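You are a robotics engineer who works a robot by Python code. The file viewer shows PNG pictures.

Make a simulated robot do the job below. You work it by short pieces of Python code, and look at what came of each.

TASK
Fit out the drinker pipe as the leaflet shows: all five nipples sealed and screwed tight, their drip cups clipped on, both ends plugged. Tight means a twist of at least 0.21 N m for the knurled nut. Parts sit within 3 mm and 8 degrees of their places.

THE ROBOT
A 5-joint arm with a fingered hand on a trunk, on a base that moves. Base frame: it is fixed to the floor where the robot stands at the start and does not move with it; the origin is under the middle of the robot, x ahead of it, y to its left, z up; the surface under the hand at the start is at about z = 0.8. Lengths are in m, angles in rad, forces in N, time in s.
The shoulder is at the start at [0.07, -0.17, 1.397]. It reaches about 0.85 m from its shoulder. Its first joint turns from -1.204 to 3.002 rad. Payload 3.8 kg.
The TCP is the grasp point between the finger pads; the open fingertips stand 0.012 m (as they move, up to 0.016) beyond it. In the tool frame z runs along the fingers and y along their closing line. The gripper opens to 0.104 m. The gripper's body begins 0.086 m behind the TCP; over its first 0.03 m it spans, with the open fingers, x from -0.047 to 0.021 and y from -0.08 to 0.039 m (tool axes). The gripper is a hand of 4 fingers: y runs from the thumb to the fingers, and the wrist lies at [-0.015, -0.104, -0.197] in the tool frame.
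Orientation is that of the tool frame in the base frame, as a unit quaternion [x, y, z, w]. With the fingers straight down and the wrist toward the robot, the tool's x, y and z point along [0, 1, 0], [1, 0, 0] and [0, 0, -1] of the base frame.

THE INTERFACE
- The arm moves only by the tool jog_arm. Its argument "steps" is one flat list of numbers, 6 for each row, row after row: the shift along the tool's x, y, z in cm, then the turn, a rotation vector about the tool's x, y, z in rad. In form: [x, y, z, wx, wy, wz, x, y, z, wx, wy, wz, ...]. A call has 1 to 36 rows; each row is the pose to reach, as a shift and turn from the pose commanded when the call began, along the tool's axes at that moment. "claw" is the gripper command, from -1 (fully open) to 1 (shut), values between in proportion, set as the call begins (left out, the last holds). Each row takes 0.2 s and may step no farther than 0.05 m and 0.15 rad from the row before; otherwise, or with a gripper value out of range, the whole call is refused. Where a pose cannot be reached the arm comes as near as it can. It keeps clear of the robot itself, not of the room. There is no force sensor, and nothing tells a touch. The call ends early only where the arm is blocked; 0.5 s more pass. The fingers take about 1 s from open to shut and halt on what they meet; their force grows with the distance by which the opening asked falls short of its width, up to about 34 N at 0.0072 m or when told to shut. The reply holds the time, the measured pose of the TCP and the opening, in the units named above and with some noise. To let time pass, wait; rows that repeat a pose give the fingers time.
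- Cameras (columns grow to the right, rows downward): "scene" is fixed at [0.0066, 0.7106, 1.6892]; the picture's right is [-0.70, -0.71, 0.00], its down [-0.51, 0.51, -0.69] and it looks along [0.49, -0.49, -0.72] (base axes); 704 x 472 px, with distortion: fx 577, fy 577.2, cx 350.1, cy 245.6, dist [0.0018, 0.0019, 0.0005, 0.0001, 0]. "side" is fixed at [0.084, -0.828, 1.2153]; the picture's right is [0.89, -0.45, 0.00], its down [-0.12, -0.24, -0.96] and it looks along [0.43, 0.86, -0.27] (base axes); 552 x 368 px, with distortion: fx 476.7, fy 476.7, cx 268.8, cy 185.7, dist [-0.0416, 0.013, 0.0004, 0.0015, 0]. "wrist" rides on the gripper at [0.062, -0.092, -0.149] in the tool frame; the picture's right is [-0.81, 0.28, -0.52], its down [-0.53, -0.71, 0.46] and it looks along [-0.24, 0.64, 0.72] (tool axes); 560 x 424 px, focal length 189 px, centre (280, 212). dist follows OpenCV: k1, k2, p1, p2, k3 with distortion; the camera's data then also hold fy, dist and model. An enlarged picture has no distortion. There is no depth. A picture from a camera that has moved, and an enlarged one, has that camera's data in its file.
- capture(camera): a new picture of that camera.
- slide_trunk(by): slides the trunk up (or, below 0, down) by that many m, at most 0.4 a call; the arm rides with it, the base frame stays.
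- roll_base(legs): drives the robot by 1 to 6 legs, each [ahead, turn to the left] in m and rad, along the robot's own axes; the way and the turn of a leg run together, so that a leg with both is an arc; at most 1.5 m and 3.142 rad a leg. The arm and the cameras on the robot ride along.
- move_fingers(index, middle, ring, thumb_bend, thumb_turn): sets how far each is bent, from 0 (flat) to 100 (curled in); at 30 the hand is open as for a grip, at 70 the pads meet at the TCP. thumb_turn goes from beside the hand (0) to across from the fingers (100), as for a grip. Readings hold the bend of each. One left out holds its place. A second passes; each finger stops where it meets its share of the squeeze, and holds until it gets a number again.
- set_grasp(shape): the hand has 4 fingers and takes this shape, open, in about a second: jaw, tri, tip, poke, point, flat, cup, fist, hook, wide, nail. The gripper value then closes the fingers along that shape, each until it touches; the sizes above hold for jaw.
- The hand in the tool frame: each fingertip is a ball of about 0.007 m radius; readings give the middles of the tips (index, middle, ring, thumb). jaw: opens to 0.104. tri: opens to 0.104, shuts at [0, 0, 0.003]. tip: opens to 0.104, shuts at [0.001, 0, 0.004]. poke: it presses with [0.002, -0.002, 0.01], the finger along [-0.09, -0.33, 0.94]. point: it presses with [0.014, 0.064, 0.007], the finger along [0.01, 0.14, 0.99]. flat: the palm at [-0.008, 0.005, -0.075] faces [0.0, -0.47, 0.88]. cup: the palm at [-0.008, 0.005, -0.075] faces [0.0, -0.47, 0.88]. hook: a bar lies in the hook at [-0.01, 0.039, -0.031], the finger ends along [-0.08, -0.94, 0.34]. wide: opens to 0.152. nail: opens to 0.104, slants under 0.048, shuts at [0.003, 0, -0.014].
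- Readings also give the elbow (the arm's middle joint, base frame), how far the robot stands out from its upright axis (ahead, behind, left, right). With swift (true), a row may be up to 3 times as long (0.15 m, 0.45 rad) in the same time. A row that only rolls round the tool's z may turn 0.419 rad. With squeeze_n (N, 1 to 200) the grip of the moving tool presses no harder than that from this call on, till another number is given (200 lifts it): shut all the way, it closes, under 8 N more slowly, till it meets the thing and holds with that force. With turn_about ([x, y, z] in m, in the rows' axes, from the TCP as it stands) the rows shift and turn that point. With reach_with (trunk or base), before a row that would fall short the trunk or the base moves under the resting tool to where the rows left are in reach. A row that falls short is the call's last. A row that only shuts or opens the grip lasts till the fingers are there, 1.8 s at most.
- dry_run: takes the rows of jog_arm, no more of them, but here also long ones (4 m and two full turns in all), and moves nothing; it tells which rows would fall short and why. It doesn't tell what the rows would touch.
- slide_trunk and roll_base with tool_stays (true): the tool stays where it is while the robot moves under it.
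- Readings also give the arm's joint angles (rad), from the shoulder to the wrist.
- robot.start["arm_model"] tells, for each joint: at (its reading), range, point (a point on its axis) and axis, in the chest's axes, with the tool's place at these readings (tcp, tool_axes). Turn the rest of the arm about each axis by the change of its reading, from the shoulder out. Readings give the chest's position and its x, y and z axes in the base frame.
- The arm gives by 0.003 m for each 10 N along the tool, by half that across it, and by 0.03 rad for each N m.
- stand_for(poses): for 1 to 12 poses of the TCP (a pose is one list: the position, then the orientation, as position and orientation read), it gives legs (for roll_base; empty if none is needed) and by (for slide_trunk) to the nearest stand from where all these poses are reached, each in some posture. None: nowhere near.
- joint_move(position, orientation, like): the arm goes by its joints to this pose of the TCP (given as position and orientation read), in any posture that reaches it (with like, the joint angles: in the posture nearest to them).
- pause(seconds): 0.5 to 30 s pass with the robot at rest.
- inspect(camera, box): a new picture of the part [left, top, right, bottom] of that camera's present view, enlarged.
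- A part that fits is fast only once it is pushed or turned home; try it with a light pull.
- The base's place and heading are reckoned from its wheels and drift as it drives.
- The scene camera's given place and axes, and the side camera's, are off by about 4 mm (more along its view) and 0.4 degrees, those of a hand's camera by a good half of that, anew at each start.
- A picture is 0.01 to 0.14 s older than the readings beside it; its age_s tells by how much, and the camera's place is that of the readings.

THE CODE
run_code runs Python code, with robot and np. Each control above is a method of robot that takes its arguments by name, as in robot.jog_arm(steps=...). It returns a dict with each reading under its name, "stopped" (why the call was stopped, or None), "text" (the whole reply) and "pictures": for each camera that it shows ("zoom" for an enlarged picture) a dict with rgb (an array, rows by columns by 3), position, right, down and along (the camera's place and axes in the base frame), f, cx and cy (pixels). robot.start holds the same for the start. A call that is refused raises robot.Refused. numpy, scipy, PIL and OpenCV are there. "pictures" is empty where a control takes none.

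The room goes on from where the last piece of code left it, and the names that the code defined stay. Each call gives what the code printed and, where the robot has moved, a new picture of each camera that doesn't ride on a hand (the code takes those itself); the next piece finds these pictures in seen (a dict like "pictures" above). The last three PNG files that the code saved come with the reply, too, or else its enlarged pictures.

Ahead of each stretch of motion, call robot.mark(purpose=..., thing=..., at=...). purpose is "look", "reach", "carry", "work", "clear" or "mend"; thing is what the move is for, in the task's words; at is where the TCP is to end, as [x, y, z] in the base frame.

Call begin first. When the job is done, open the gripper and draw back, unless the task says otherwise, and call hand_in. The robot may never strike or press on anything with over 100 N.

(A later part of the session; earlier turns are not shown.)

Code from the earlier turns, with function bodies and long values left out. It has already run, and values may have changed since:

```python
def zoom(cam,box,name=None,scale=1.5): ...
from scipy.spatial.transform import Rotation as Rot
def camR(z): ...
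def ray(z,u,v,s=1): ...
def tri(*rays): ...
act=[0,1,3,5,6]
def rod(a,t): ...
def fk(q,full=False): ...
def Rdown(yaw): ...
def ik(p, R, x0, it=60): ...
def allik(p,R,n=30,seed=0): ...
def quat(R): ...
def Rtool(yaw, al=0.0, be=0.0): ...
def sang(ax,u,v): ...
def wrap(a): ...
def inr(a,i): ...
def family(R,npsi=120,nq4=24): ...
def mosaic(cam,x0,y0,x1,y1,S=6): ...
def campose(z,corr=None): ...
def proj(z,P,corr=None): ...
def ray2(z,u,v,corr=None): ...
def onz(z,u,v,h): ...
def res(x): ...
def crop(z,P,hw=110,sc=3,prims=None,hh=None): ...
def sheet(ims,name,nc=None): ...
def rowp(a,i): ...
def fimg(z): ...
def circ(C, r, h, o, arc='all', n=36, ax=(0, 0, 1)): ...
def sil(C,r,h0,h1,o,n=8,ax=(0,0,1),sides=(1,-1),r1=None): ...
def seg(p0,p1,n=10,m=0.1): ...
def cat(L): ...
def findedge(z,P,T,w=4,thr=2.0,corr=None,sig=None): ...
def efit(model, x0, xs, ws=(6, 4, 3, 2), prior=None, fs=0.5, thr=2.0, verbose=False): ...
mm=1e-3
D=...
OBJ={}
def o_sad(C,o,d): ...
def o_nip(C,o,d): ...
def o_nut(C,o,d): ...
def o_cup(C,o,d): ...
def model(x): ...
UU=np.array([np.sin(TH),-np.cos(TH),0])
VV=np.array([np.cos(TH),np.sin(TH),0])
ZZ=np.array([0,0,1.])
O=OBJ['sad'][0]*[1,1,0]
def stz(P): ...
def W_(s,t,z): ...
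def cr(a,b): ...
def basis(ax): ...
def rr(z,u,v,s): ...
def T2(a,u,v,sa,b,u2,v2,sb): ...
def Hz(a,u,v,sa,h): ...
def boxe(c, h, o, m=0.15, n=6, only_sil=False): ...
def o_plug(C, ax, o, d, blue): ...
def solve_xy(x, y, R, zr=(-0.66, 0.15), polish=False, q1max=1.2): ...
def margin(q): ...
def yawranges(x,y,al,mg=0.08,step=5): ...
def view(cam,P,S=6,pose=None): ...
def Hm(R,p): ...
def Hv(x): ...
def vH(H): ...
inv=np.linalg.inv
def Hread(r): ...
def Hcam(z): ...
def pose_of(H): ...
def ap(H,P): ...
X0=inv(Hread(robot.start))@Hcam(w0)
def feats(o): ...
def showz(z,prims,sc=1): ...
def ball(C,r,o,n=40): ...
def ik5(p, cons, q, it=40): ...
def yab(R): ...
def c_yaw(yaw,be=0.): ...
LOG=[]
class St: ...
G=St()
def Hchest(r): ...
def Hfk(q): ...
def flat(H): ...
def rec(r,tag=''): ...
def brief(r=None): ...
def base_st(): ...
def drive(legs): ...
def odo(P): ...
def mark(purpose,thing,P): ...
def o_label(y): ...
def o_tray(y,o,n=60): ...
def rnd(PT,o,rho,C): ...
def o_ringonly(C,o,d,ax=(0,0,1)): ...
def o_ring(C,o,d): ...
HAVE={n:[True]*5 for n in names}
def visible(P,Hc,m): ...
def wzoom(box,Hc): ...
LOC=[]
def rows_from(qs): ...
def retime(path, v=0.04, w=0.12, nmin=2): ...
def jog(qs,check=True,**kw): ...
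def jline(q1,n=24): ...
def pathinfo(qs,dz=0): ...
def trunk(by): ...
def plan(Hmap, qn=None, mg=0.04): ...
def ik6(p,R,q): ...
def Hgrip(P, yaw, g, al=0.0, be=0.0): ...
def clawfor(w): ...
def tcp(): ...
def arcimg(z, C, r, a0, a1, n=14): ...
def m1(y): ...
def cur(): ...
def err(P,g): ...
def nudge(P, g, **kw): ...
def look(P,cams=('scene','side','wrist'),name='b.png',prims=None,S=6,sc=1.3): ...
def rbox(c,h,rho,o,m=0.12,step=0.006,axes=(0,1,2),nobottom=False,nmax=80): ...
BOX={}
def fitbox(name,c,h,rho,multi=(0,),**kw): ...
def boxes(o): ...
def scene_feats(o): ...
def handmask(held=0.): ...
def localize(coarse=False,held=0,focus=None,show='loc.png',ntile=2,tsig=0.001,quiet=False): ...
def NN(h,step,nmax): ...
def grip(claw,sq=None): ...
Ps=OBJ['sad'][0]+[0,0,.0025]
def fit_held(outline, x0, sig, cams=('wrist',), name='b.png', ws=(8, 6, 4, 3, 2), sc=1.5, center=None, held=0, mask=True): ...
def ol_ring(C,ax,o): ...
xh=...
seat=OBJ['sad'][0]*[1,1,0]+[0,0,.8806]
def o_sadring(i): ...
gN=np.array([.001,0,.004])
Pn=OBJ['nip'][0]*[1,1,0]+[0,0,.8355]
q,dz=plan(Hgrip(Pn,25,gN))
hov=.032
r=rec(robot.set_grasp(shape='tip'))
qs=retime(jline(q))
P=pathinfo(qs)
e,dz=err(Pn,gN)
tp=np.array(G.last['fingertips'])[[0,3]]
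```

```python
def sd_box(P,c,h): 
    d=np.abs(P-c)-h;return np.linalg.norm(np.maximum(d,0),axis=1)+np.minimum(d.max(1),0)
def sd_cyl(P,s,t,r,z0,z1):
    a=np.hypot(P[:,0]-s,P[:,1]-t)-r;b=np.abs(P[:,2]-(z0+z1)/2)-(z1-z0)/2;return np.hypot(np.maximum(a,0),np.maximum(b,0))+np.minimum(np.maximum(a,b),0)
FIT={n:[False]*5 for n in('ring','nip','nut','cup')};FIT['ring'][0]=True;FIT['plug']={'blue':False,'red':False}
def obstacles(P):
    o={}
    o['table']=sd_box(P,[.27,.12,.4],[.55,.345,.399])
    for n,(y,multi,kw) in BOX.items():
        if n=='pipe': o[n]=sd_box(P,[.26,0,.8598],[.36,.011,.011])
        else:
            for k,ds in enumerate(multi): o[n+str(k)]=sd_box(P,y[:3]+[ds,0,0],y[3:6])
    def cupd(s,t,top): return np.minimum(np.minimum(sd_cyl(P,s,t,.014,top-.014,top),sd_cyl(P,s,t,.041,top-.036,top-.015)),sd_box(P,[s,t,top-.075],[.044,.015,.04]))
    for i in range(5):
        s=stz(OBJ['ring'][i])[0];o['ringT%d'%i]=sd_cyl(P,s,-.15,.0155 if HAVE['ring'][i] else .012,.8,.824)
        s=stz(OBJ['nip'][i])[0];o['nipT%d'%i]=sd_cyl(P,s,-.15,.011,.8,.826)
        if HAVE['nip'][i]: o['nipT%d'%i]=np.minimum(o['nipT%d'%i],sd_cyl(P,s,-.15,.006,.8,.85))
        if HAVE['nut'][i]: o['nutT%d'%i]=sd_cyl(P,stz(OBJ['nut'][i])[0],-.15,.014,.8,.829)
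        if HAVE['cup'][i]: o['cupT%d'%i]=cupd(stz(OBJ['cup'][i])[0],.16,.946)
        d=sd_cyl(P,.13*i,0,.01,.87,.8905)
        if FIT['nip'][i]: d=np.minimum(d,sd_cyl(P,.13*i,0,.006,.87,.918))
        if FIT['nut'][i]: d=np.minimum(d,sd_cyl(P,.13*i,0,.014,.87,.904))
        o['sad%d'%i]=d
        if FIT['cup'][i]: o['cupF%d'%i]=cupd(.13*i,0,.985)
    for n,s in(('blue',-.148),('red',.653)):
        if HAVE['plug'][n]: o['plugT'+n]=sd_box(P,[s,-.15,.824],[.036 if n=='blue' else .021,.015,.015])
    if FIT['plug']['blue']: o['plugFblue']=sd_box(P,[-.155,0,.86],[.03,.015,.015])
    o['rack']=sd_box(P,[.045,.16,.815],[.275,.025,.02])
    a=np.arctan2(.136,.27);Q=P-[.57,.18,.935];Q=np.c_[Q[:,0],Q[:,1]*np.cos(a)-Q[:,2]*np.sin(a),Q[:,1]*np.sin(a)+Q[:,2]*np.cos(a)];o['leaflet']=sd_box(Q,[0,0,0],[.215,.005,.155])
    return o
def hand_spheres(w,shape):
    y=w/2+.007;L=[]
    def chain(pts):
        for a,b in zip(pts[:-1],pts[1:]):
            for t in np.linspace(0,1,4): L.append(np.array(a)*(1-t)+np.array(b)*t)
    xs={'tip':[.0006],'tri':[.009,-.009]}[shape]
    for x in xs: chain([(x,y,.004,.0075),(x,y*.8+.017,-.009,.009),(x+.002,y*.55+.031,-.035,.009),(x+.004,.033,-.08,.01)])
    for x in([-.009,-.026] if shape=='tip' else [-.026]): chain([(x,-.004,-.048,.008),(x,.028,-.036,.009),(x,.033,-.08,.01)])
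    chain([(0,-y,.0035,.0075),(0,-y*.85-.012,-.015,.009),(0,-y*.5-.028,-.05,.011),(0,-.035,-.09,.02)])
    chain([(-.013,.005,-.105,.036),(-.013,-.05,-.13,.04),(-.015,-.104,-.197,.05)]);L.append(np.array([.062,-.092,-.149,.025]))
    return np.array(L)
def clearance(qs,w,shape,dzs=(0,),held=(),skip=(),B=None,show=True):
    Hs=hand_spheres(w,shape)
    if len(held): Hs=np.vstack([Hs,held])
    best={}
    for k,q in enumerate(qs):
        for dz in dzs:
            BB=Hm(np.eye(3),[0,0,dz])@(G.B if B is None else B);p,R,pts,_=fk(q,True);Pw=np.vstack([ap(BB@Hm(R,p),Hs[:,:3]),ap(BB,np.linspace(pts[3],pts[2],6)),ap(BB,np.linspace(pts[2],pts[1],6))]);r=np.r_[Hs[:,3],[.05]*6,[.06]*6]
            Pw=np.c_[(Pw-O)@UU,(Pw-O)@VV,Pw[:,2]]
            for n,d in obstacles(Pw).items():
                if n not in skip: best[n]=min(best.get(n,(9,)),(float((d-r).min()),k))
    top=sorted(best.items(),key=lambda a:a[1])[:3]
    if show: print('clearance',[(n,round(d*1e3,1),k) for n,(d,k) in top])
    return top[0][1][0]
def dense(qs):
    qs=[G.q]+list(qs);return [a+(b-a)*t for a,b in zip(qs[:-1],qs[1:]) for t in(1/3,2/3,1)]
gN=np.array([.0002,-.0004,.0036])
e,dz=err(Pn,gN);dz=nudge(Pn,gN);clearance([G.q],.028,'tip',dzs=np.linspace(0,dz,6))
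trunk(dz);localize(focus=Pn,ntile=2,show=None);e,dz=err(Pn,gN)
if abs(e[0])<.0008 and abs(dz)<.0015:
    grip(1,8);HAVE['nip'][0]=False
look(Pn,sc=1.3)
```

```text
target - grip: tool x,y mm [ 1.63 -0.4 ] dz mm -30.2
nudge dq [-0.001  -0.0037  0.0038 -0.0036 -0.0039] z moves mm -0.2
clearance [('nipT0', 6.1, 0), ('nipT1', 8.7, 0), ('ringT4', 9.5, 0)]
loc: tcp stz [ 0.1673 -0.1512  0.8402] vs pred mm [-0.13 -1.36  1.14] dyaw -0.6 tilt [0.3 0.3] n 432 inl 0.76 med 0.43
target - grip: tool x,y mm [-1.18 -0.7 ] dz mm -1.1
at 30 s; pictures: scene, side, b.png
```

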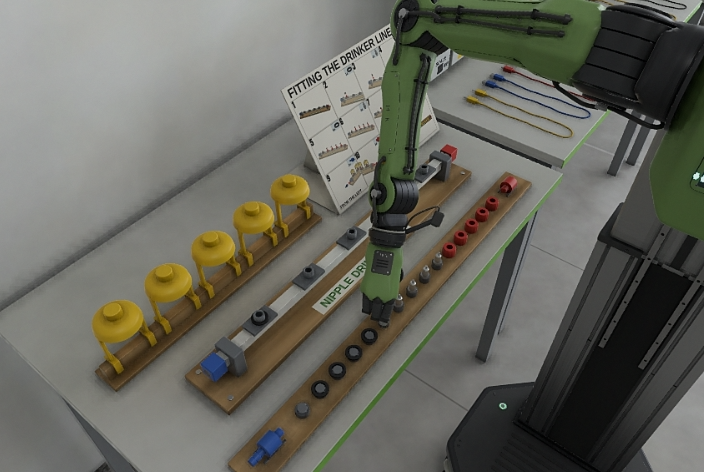

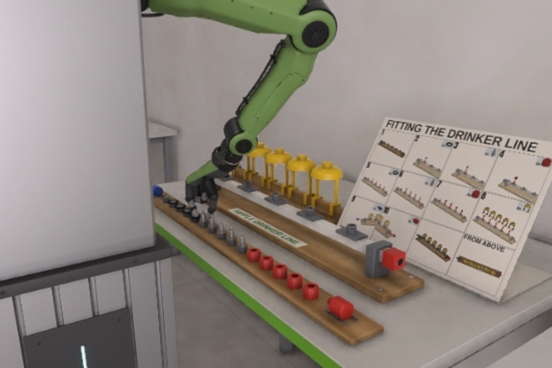

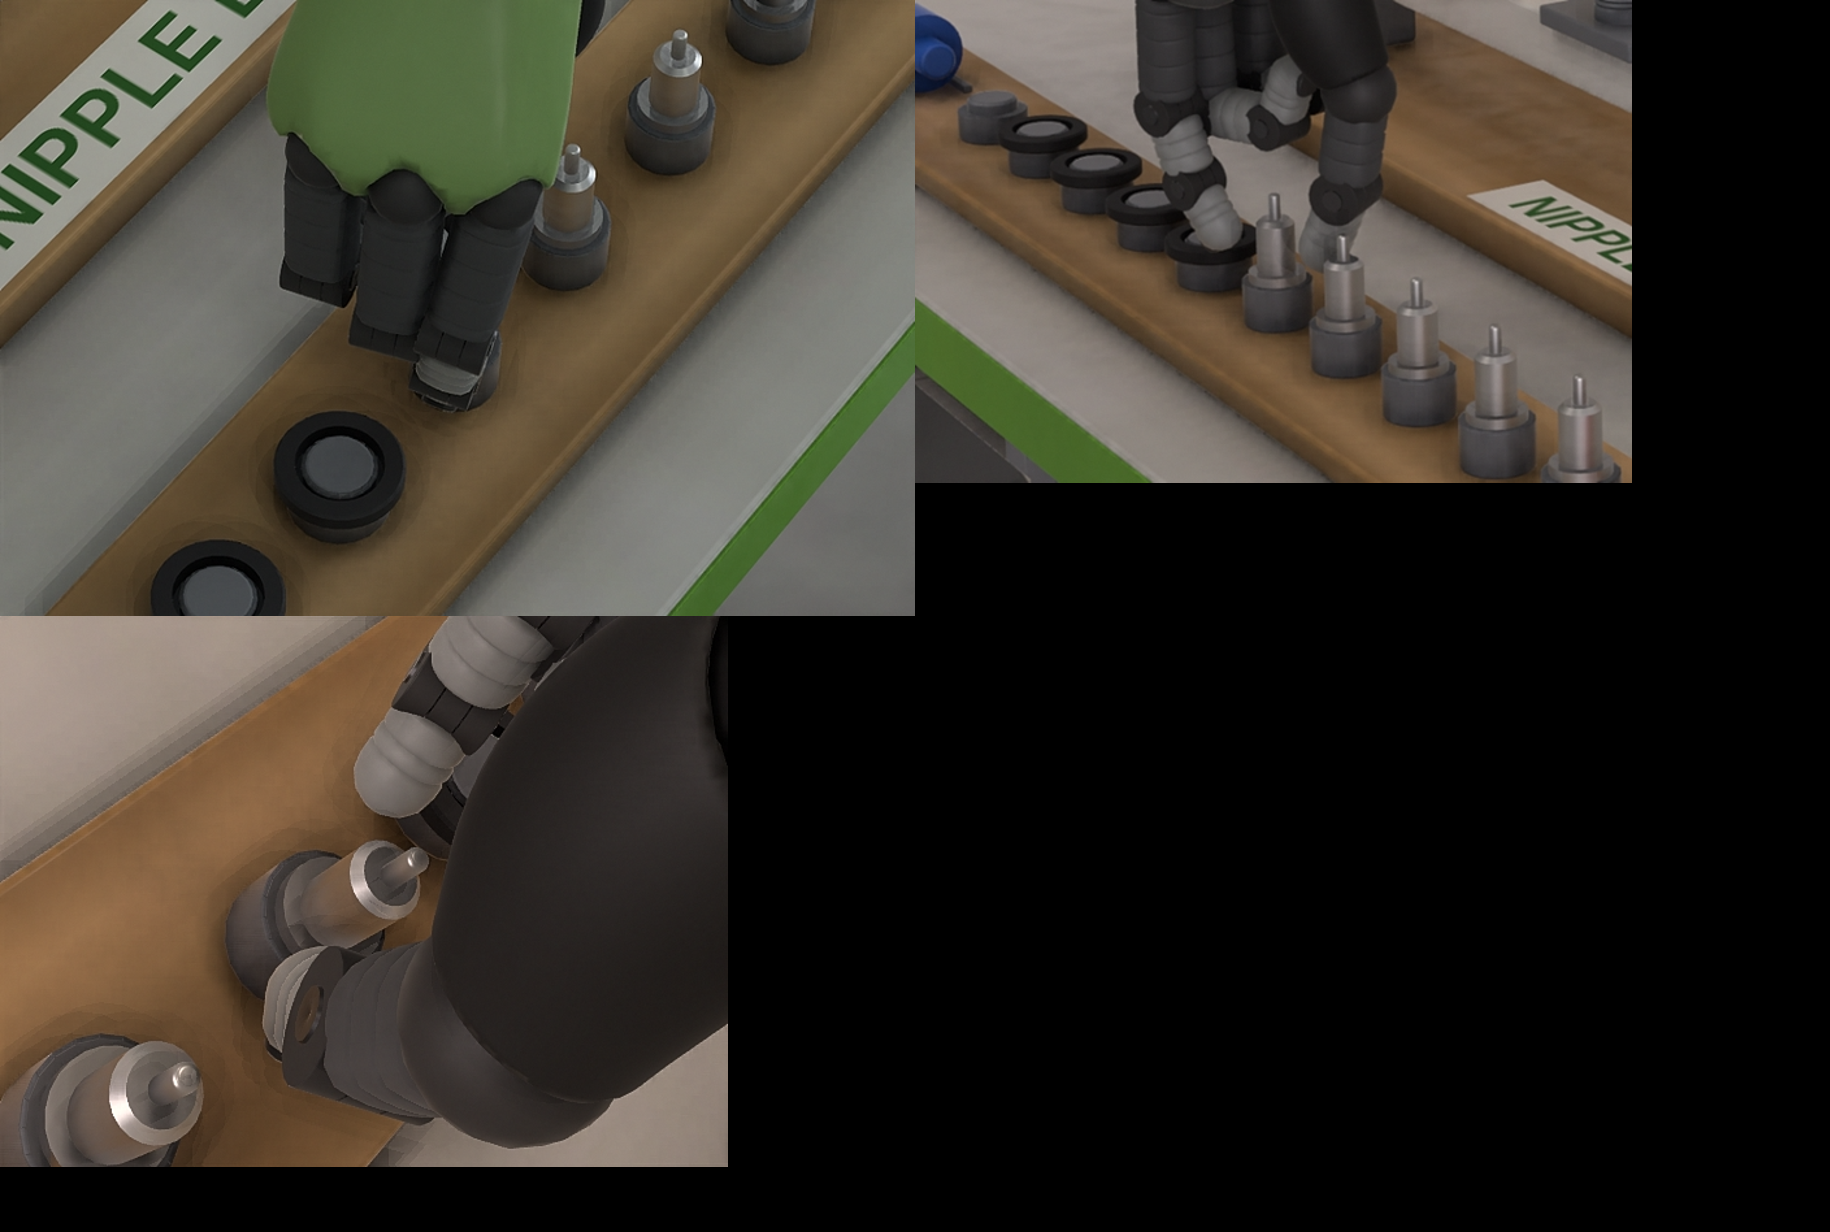

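```python
for tag,q,cz,r in LOG[-4:]: print(tag,r['time'],r['position'],np.round(np.array(r['joint angles'])[act]-q,4),r['chest position'],round(cz,4),r['trunk travel left (down, up)'])
for l in LOC[-8:]:
    Ht=l['Hc']@inv(G.X);Hg=l['given']@inv(X0);print(l['last']['time'],'loc-given',np.round((Ht[:3,3]-Hg[:3,3])/mm,1),'loc-read',np.round((Ht[:3,3]-l['last']['position'])/mm,1),'chest z by loc',round((Ht@inv(Hfk(l['q'])))[2,3]-l['cz'],4))
localize(focus=Pn,ntile=3,show='a.png');e,dz=err(Pn,gN)
tp=np.array(G.last['fingertips'])[[0,3]];print(tp)
z=view('side',Pn);crop(z,Pn,70,7,[np.vstack([ball(t_,.007,campose(z)[1])[0] for t_ in ap(cur(),tp)]),o_nip(OBJ['nip'][0],campose(z)[1],D['nip'])[0]]).save('b.png')
```

```text
25.8 [0.5509, 0.4051, 1.0355] [0.0022 0.0009 0.003  0.0025 0.0024] [0.0829, -0.0784, 1.3718] 1.3722 [-0.825, 0.115]
jog 28.3 [0.4247, 0.2196, 0.8709] [-0.0009  0.0044 -0.0014  0.0049  0.0032] [0.083, -0.0779, 1.3723] 1.3722 [-0.825, 0.115]
jog 29.2 [0.4225, 0.2183, 0.8711] [-0.0018  0.0031  0.0027 -0.0006  0.0031] [0.0828, -0.0768, 1.3716] 1.3722 [-0.825, 0.115]
trunk 30.2 [0.4219, 0.2171, 0.8418] [ 0.0002  0.0031  0.0027 -0.0006  0.0021] [0.0838, -0.0782, 1.3429] 1.3423 [-0.795, 0.145]
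14.0 loc-given [ 5.2 -3.8 -2.3] loc-read [ 6.1 -4.8 -1.7] chest z by loc 0.0014
15.7 loc-given [ 7.6 -3.  -2.3] loc-read [ 5.9 -5.1 -0.4] chest z by loc 0.0004
19.7 loc-given [ 5.1 -7.1 -1.5] loc-read [ 5.5 -6.6 -0.3] chest z by loc 0.001
20.3 loc-given [ 4.8 -5.4 -1.6] loc-read [ 4.8 -6.5  0.2] chest z by loc 0.0008
21.3 loc-given [ 5.2 -6.5 -1.4] loc-read [ 5.1 -5.5 -0.9] chest z by loc 0.0015
22.6 loc-given [ 5.2 -6.6 -1.3] loc-read [ 5.1 -5.6 -0.9] chest z by loc 0.0013
28.3 loc-given [ 3.6 -5.3 -2.4] loc-read [ 4.  -5.4 -1.6] chest z by loc -0.0012
30.2 loc-given [ 4.3 -5.2 -3.2] loc-read [ 4.3 -4.2 -1.6] chest z by loc -0.0002
loc: tcp stz [ 0.1674 -0.1512  0.8402] vs pred mm [ 0.02  0.   -0.07] dyaw 0.1 tilt [0.1 0.4] n 472 inl 0.76 med 0.41
target - grip: tool x,y mm [-1.19 -0.68] dz mm -1.1
[[ 0.0006  0.0197  0.004 ]
 [-0.0003 -0.0209  0.0034]]
at 30 s; pictures: a.png, b.png
```

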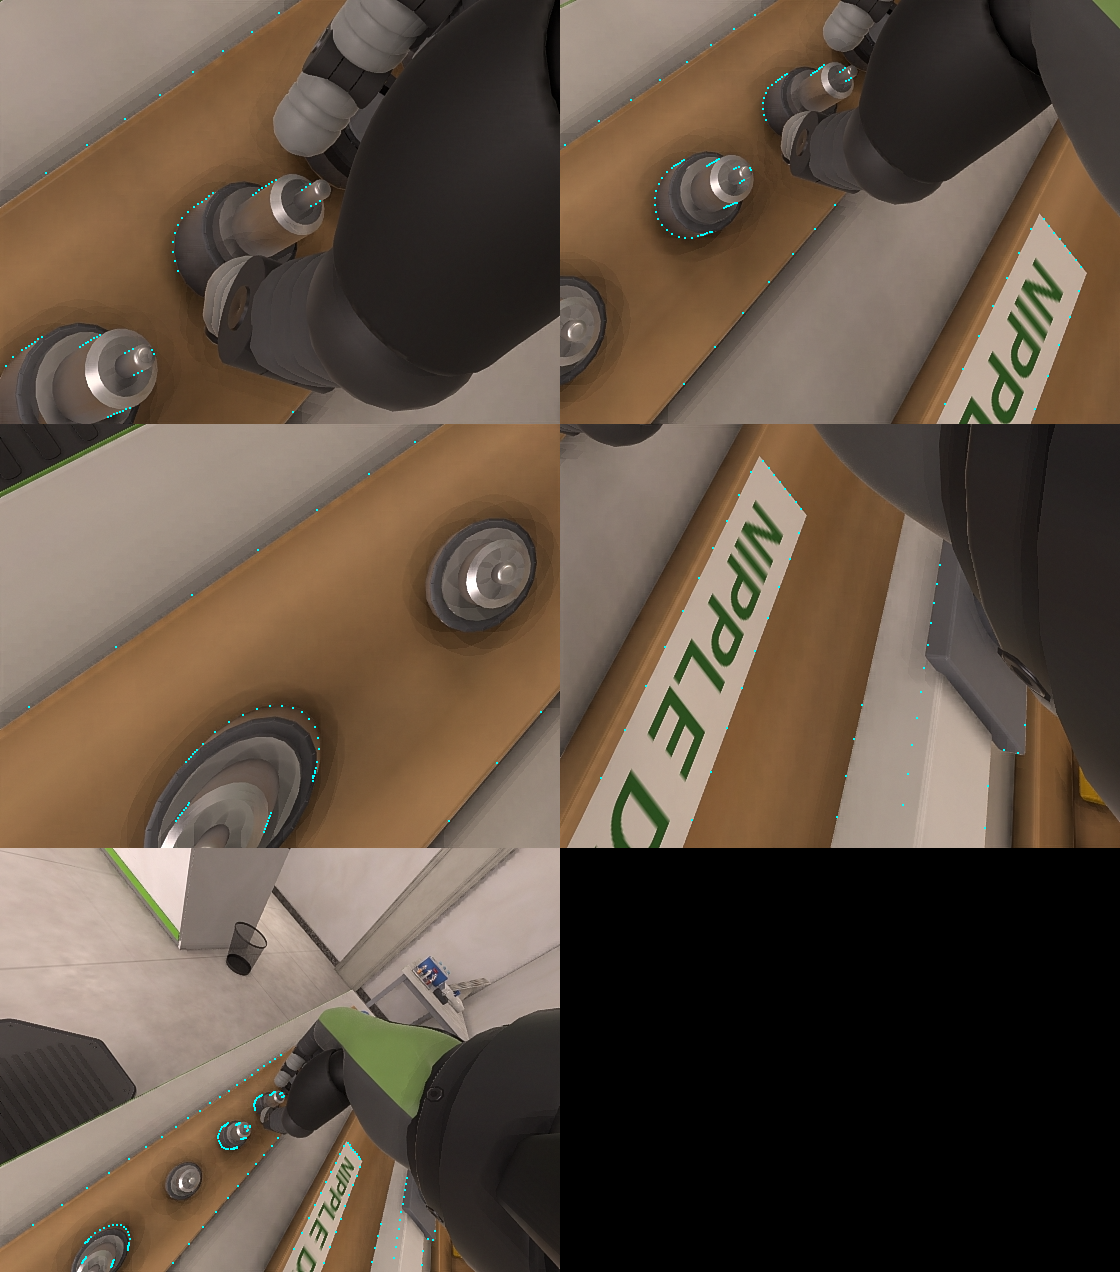

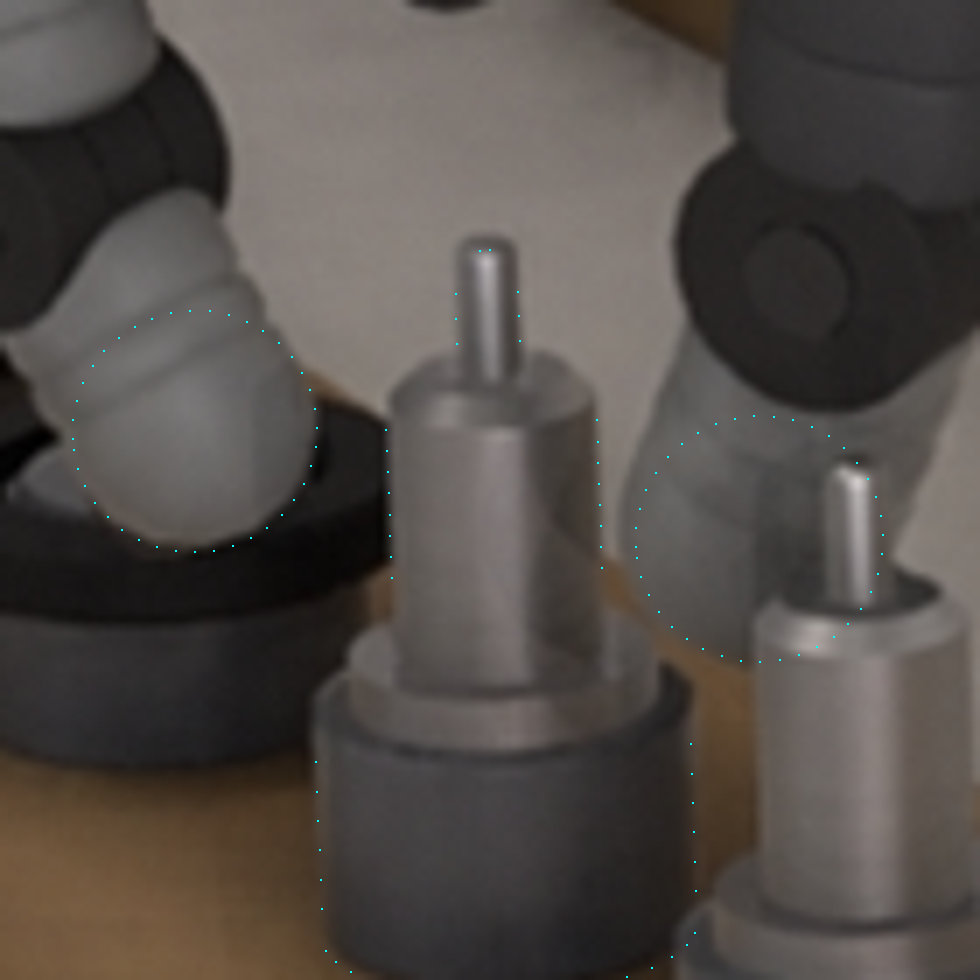

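```python
grip(1,8);HAVE['nip'][0]=False
g0=ap(inv(cur()),Pn);print('expected in hand',g0/mm)
Pn2=OBJ['sad'][0]+[0,0,.0125]
for yw in(10,25,40,48):
    s=plan(Hgrip(Pn2,yw,g0));print(yw,s and (np.round(s[0],2),round(s[1],3)))
mark('carry','nipple 1',Pn2)
trunk(.035);brief()
localize(held=22,ntile=2,show=None)
def ol_nip(C,ax,o):
    # origin: on the axis, 12.5 mm above the underside of the flange
    return cat([sil(C,.0016,.009,.013,o,4,ax),circ(C,.0054,.007,o,(100,260),10,ax),sil(C,.006,-.005,.005,o,6,ax),circ(C,.009,-.0125,o,(-80,80),14,ax)])
look(ap(cur(),g0),prims=lambda o:[ol_nip(ap(cur(),g0),ZZ,o)[0]],cams=('side','wrist'),sc=1.7)
z=G.V['side'];crop(z,ap(cur(),g0)-[0,0,.005],80,6).save('c.png')
```

```text
grip t 31.9 w 0.0085 bend [68.0, 96.0, 98.0, 66.0, 100.0] tips [[0.0008, 0.0094, 0.0043], [-0.0096, -0.0033, -0.0507], [-0.0259, -0.007, -0.0583], [0.0, -0.0134, 0.0029]]
expected in hand [-0.9844 -1.076   4.6718]
10 (array([-0.91,  1.75,  1.47,  0.2 ,  1.61]), np.float64(-0.035))
25 (array([-0.91,  1.78,  1.37,  0.46,  1.44]), np.float64(-0.053))
40 (array([-0.93,  1.84,  1.26,  0.72,  1.28]), np.float64(-0.078))
48 (array([-0.94,  1.88,  1.2 ,  0.85,  1.2 ]), np.float64(-0.093))
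t 33.0 dq [-0.002  0.003  0.002  0.001  0.002] dpose(tool) mm [-0.1  0.1 -2. ] mrad [ 0.1  0.8 -1.5] chest [0.0837, -0.0783, 1.377] cz 1.3773 w 0.0078 bend [67.0, 100.0, 100.0, 66.0, 100.0]
loc: tcp stz [ 0.1677 -0.1505  0.8749] vs pred mm [ 0.34  0.69 -0.32] dyaw -0.8 tilt [0.1 0.4] n 533 inl 0.79 med 0.39
at 33 s; pictures: scene, side, b.png, c.png
```

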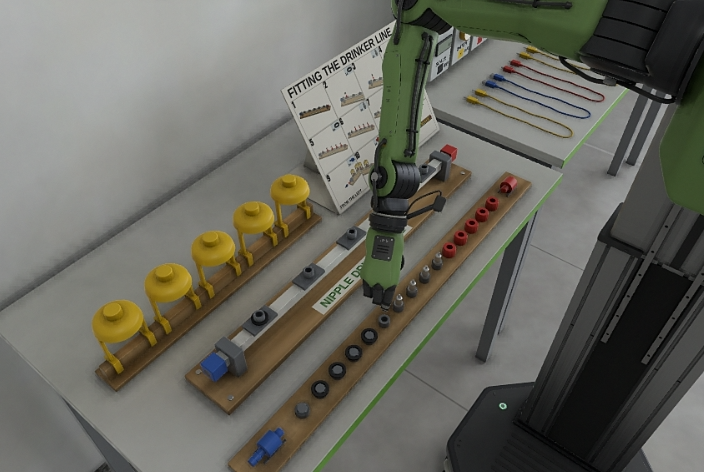

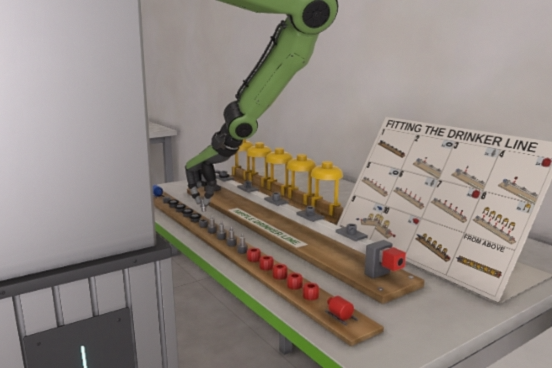

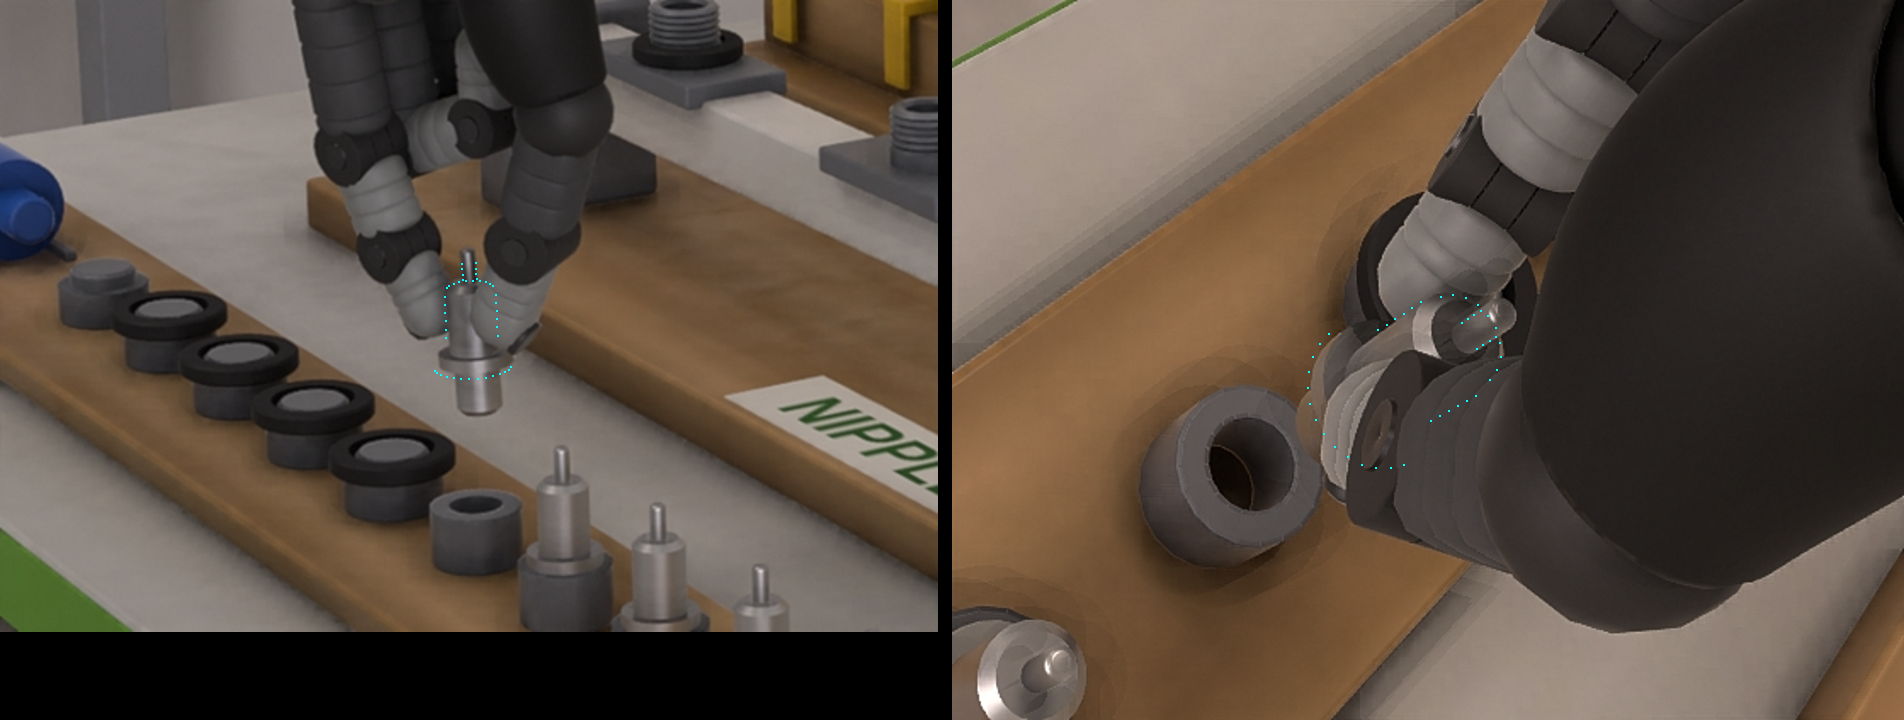

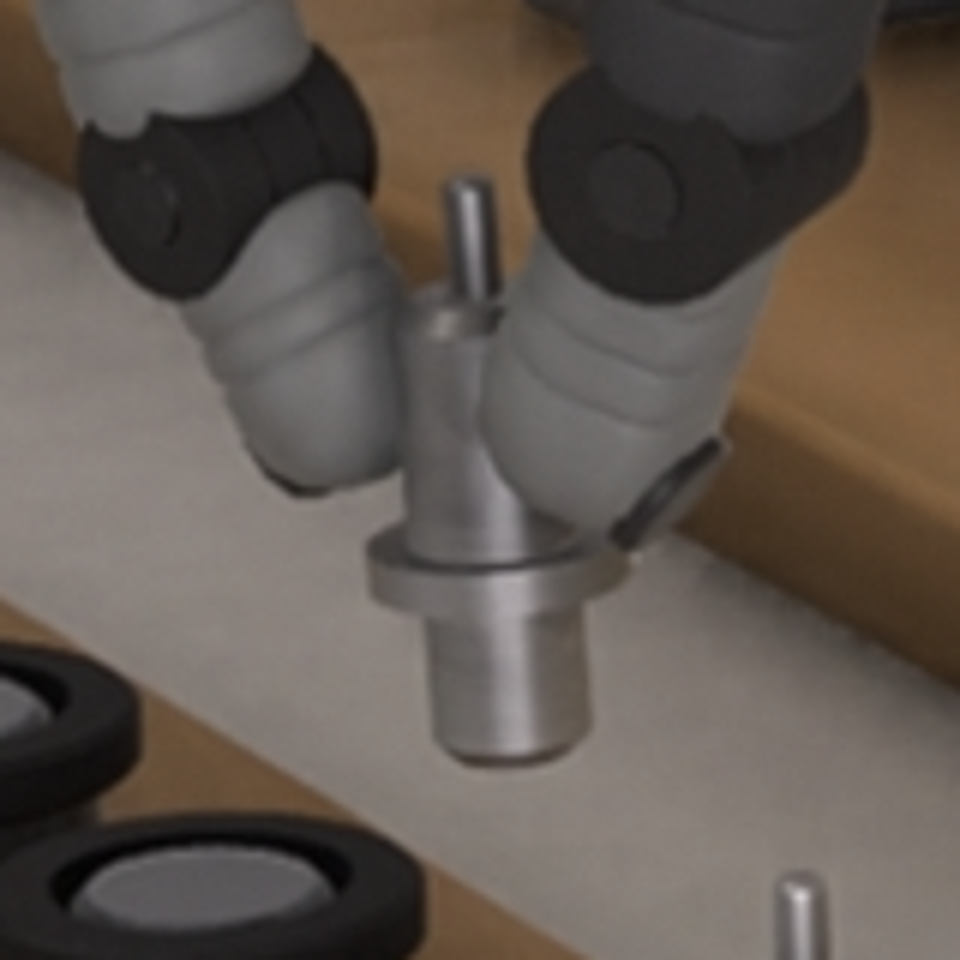

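```python
NL=.0245
def ol_nip(C,ax,o):
    wr=np.linalg.norm(o-C)<0.4
    if wr: return cat([sil(C,.0016,.010,.0135,o,4,ax),circ(C,.0045,.0075,o,(-80,60),10,ax),circ(C,.006,.006,o,(-85,40),10,ax),circ(C,.009,-.0125,o,(-85,-10),10,ax)])
    Q=[sil(C,.0054,-.0165,-NL+.0015,o,7,ax),circ(C,.0045,-NL,o,(-60,60),10,ax),sil(C,.009,-.0118,-.0102,o,2,ax),circ(C,.009,-.0125,o,(-85,-45),5,ax),circ(C,.009,-.0125,o,(45,85),5,ax)]
    if o[2]<1.4: Q+=[sil(C,.0016,.010,.0135,o,4,ax)]
    return cat(Q)
xh=fit_held(ol_nip,np.r_[g0,0.03,0],[.002,.002,.001,.08,.08],('wrist','side'),mask=False,name='a.png',ws=(6,5,4,3,2))
def held_pt(x,h): return x[:3]+Rot.from_rotvec([x[3],x[4],0]).apply([0,0,h])
tipN=held_pt(xh,NL);print(tipN/mm)
q,dz=plan(Hgrip(OBJ['sad'][0],10,tipN));qs=retime(jline(q));pathinfo(qs)
heldN=np.array([[0,0,.024,.006],[0,0,.015,.009]])
c=clearance(dense(qs),.010,'tip',held=heldN);print(dz)
```

```text
held: mm [-0.86 -1.66  3.26] lean deg [ 2.2 -0.8] n 81/84 inl 0.73 sd [0.04 0.05 0.07 3.19 2.46]
[-1.1971 -2.5807 27.7449]
path n 8 z [0.878 0.886 0.899 0.915 0.933 0.955 0.971 0.979] max tilt 1.2
clearance [('nipT0', 19.7, 0), ('ringT4', 30.8, 2), ('nipT1', 33.5, 0)]
-0.060594538139582495
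at 33 s; pictures: a.png
```

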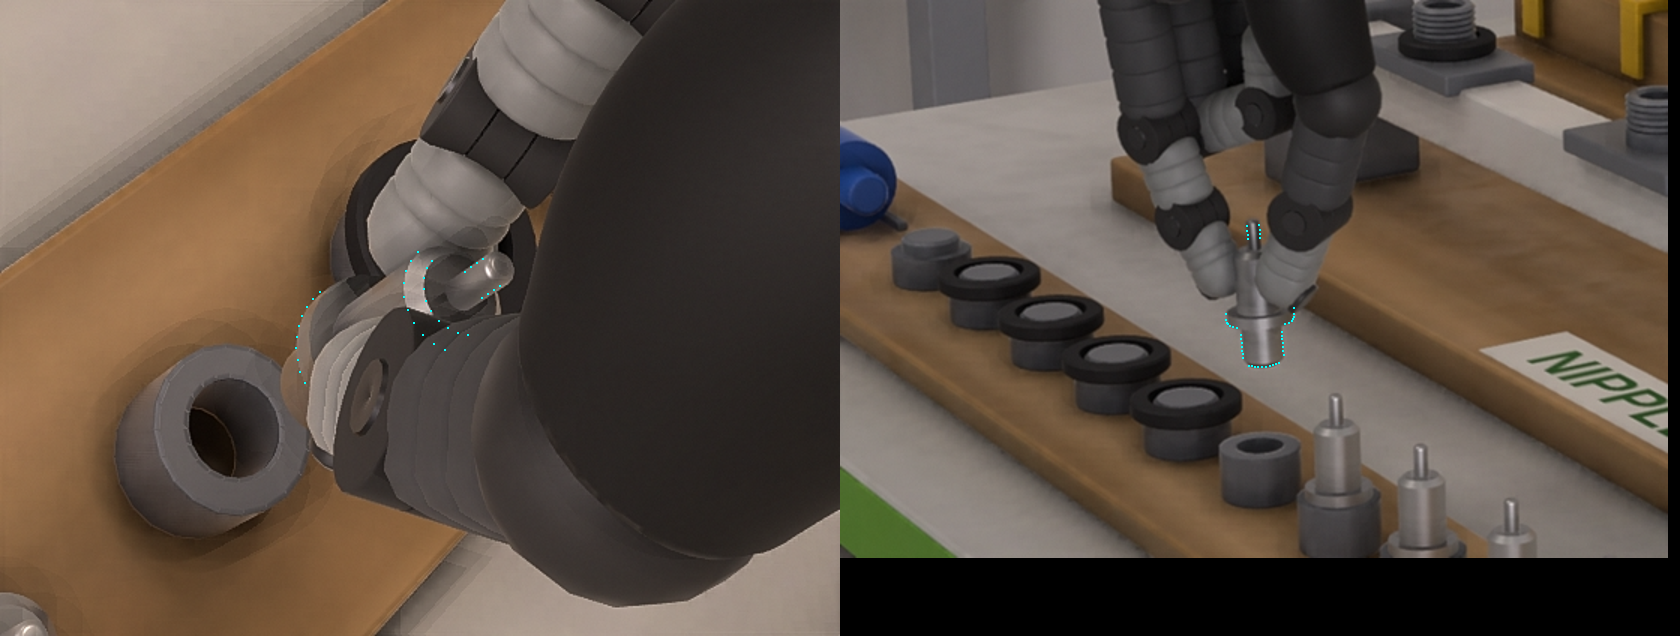

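```python
jog(qs);brief()
localize(focus=OBJ['sad'][0],held=22,ntile=2,show=None);e,dz=err(OBJ['sad'][0],tipN)
if np.hypot(*e)>.001: dz=nudge(OBJ['sad'][0],tipN)
trunk(dz+.005);brief()
localize(focus=OBJ['sad'][0],held=22,ntile=2,show=None)
xh=fit_held(ol_nip,xh,[.002,.002,.001,.08,.08],('wrist','side','scene'),mask=False,name='a.png',ws=(5,4,3,2),sc=1.3)
tipN=held_pt(xh,NL);e,dz=err(OBJ['sad'][0],tipN)
```

```text
t 35.5 dq [ 0.005 -0.007  0.005 -0.004 -0.01 ] dpose(tool) mm [ 2.4  0.2 -1.1] mrad [-3.6 -0.7 -3.3] chest [0.0834, -0.0784, 1.3769] cz 1.3773 w 0.0078 bend [68.0, 100.0, 100.0, 66.0, 100.0]
loc: tcp stz [-0.0015 -0.0018  0.979 ] vs pred mm [ 0.82 -0.21  0.16] dyaw 0.5 tilt [ 1. -2.] n 1254 inl 0.81 med 0.39
target - grip: tool x,y mm [-0.35  0.7 ] dz mm -60.7
t 36.8 dq [ 0.004 -0.003  0.005 -0.006 -0.004] dpose(tool) mm [ 2.3 -0.   0.9] mrad [-1.5 -0.2 -3.3] chest [0.0843, -0.0786, 1.3218] cz 1.3215 w 0.0078 bend [68.0, 100.0, 100.0, 66.0, 100.0]
loc: tcp stz [-0.0018 -0.0017  0.9231] vs pred mm [-0.26  0.1  -0.21] dyaw -0.2 tilt [ 0.  -1.2] n 861 inl 0.82 med 0.33
held: mm [-1.16 -1.1   4.29] lean deg [ 2.7 -0.3] n 106/122 inl 0.75 sd [0.03 0.04 0.06 3.18 2.13]
target - grip: tool x,y mm [-0.09  0.14] dz mm -3.8
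at 37 s; pictures: scene, side, a.png
```

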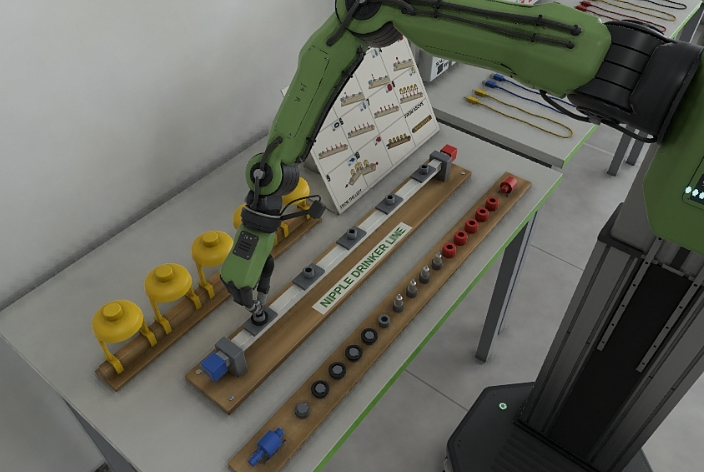

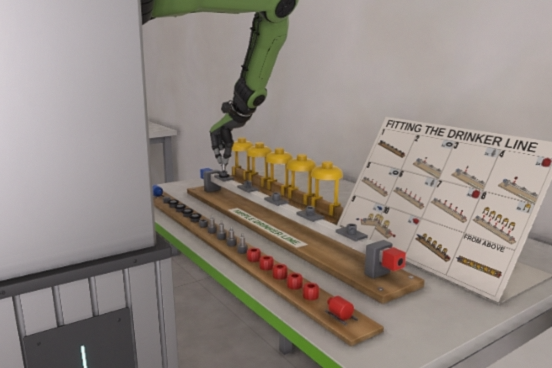

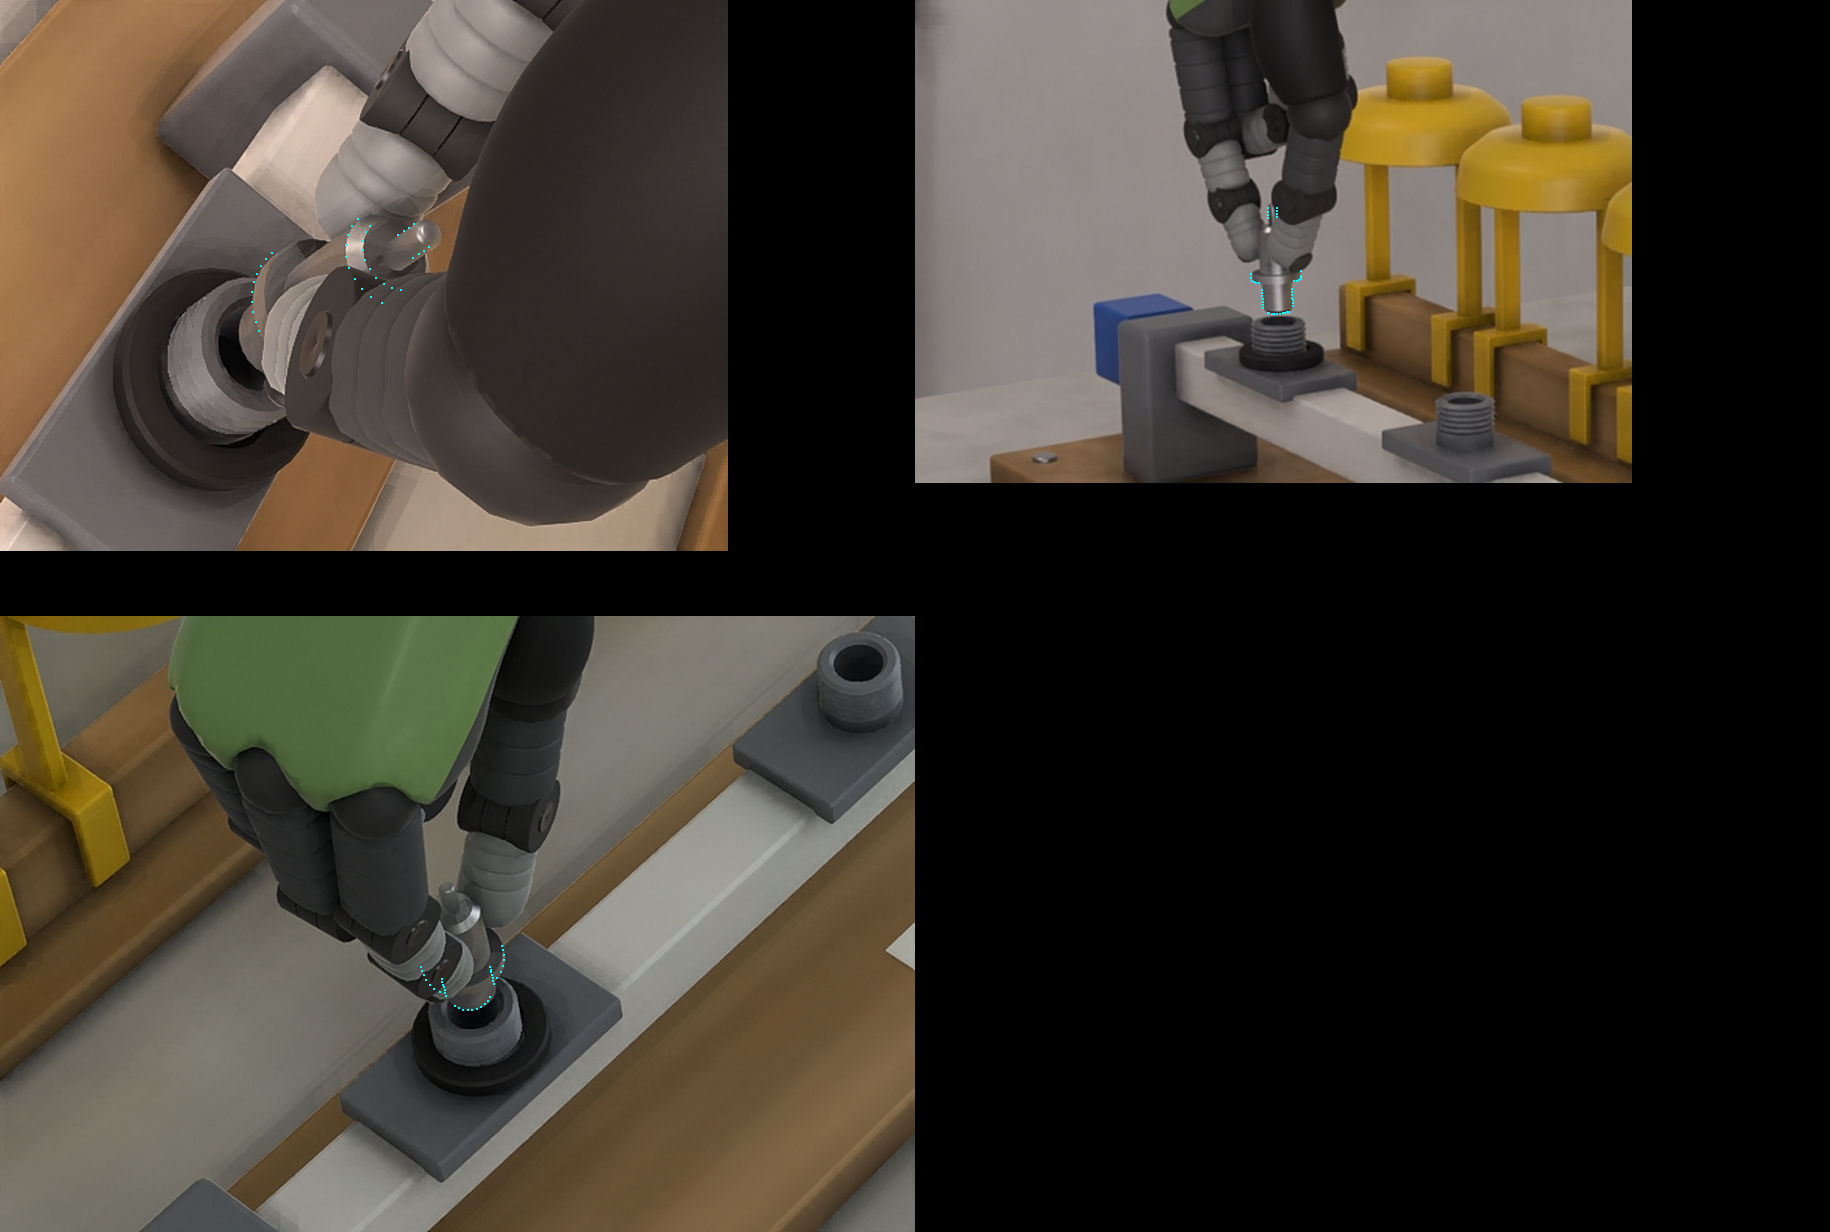

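```python
trunk(dz-.012-.001);brief()
localize(focus=OBJ['sad'][0],held=22,ntile=2,show=None)
seatN=OBJ['sad'][0]+[0,0,.0125]
print('hand has nipple origin at',(stz(ap(cur(),xh[:3]))-stz(seatN))/mm)
look(OBJ['sad'][0]+[0,0,.005],prims=lambda o:[ol_nip(seatN,ZZ,o)[0][::2]],name='a.png')
crop(G.V['side'],OBJ['sad'][0]+[0,0,.005],70,6).save('b.png')
```

```text
t 37.7 dq [ 0.004 -0.005  0.005 -0.006 -0.006] dpose(tool) mm [ 0.8 -0.6  2. ] mrad [-3.4 -0.3 -3.3] chest [0.0833, -0.0783, 1.3066] cz 1.3047 w 0.0079 bend [68.0, 100.0, 100.0, 66.0, 100.0]
loc: tcp stz [-0.0015 -0.0016  0.9071] vs pred mm [0.32 0.16 0.84] dyaw -0.3 tilt [ 0.4 -1.6] n 788 inl 0.85 med 0.32
hand has nipple origin at [-0.5869 -0.2415 -0.1847]
at 38 s; pictures: scene, side, a.png, b.png
```

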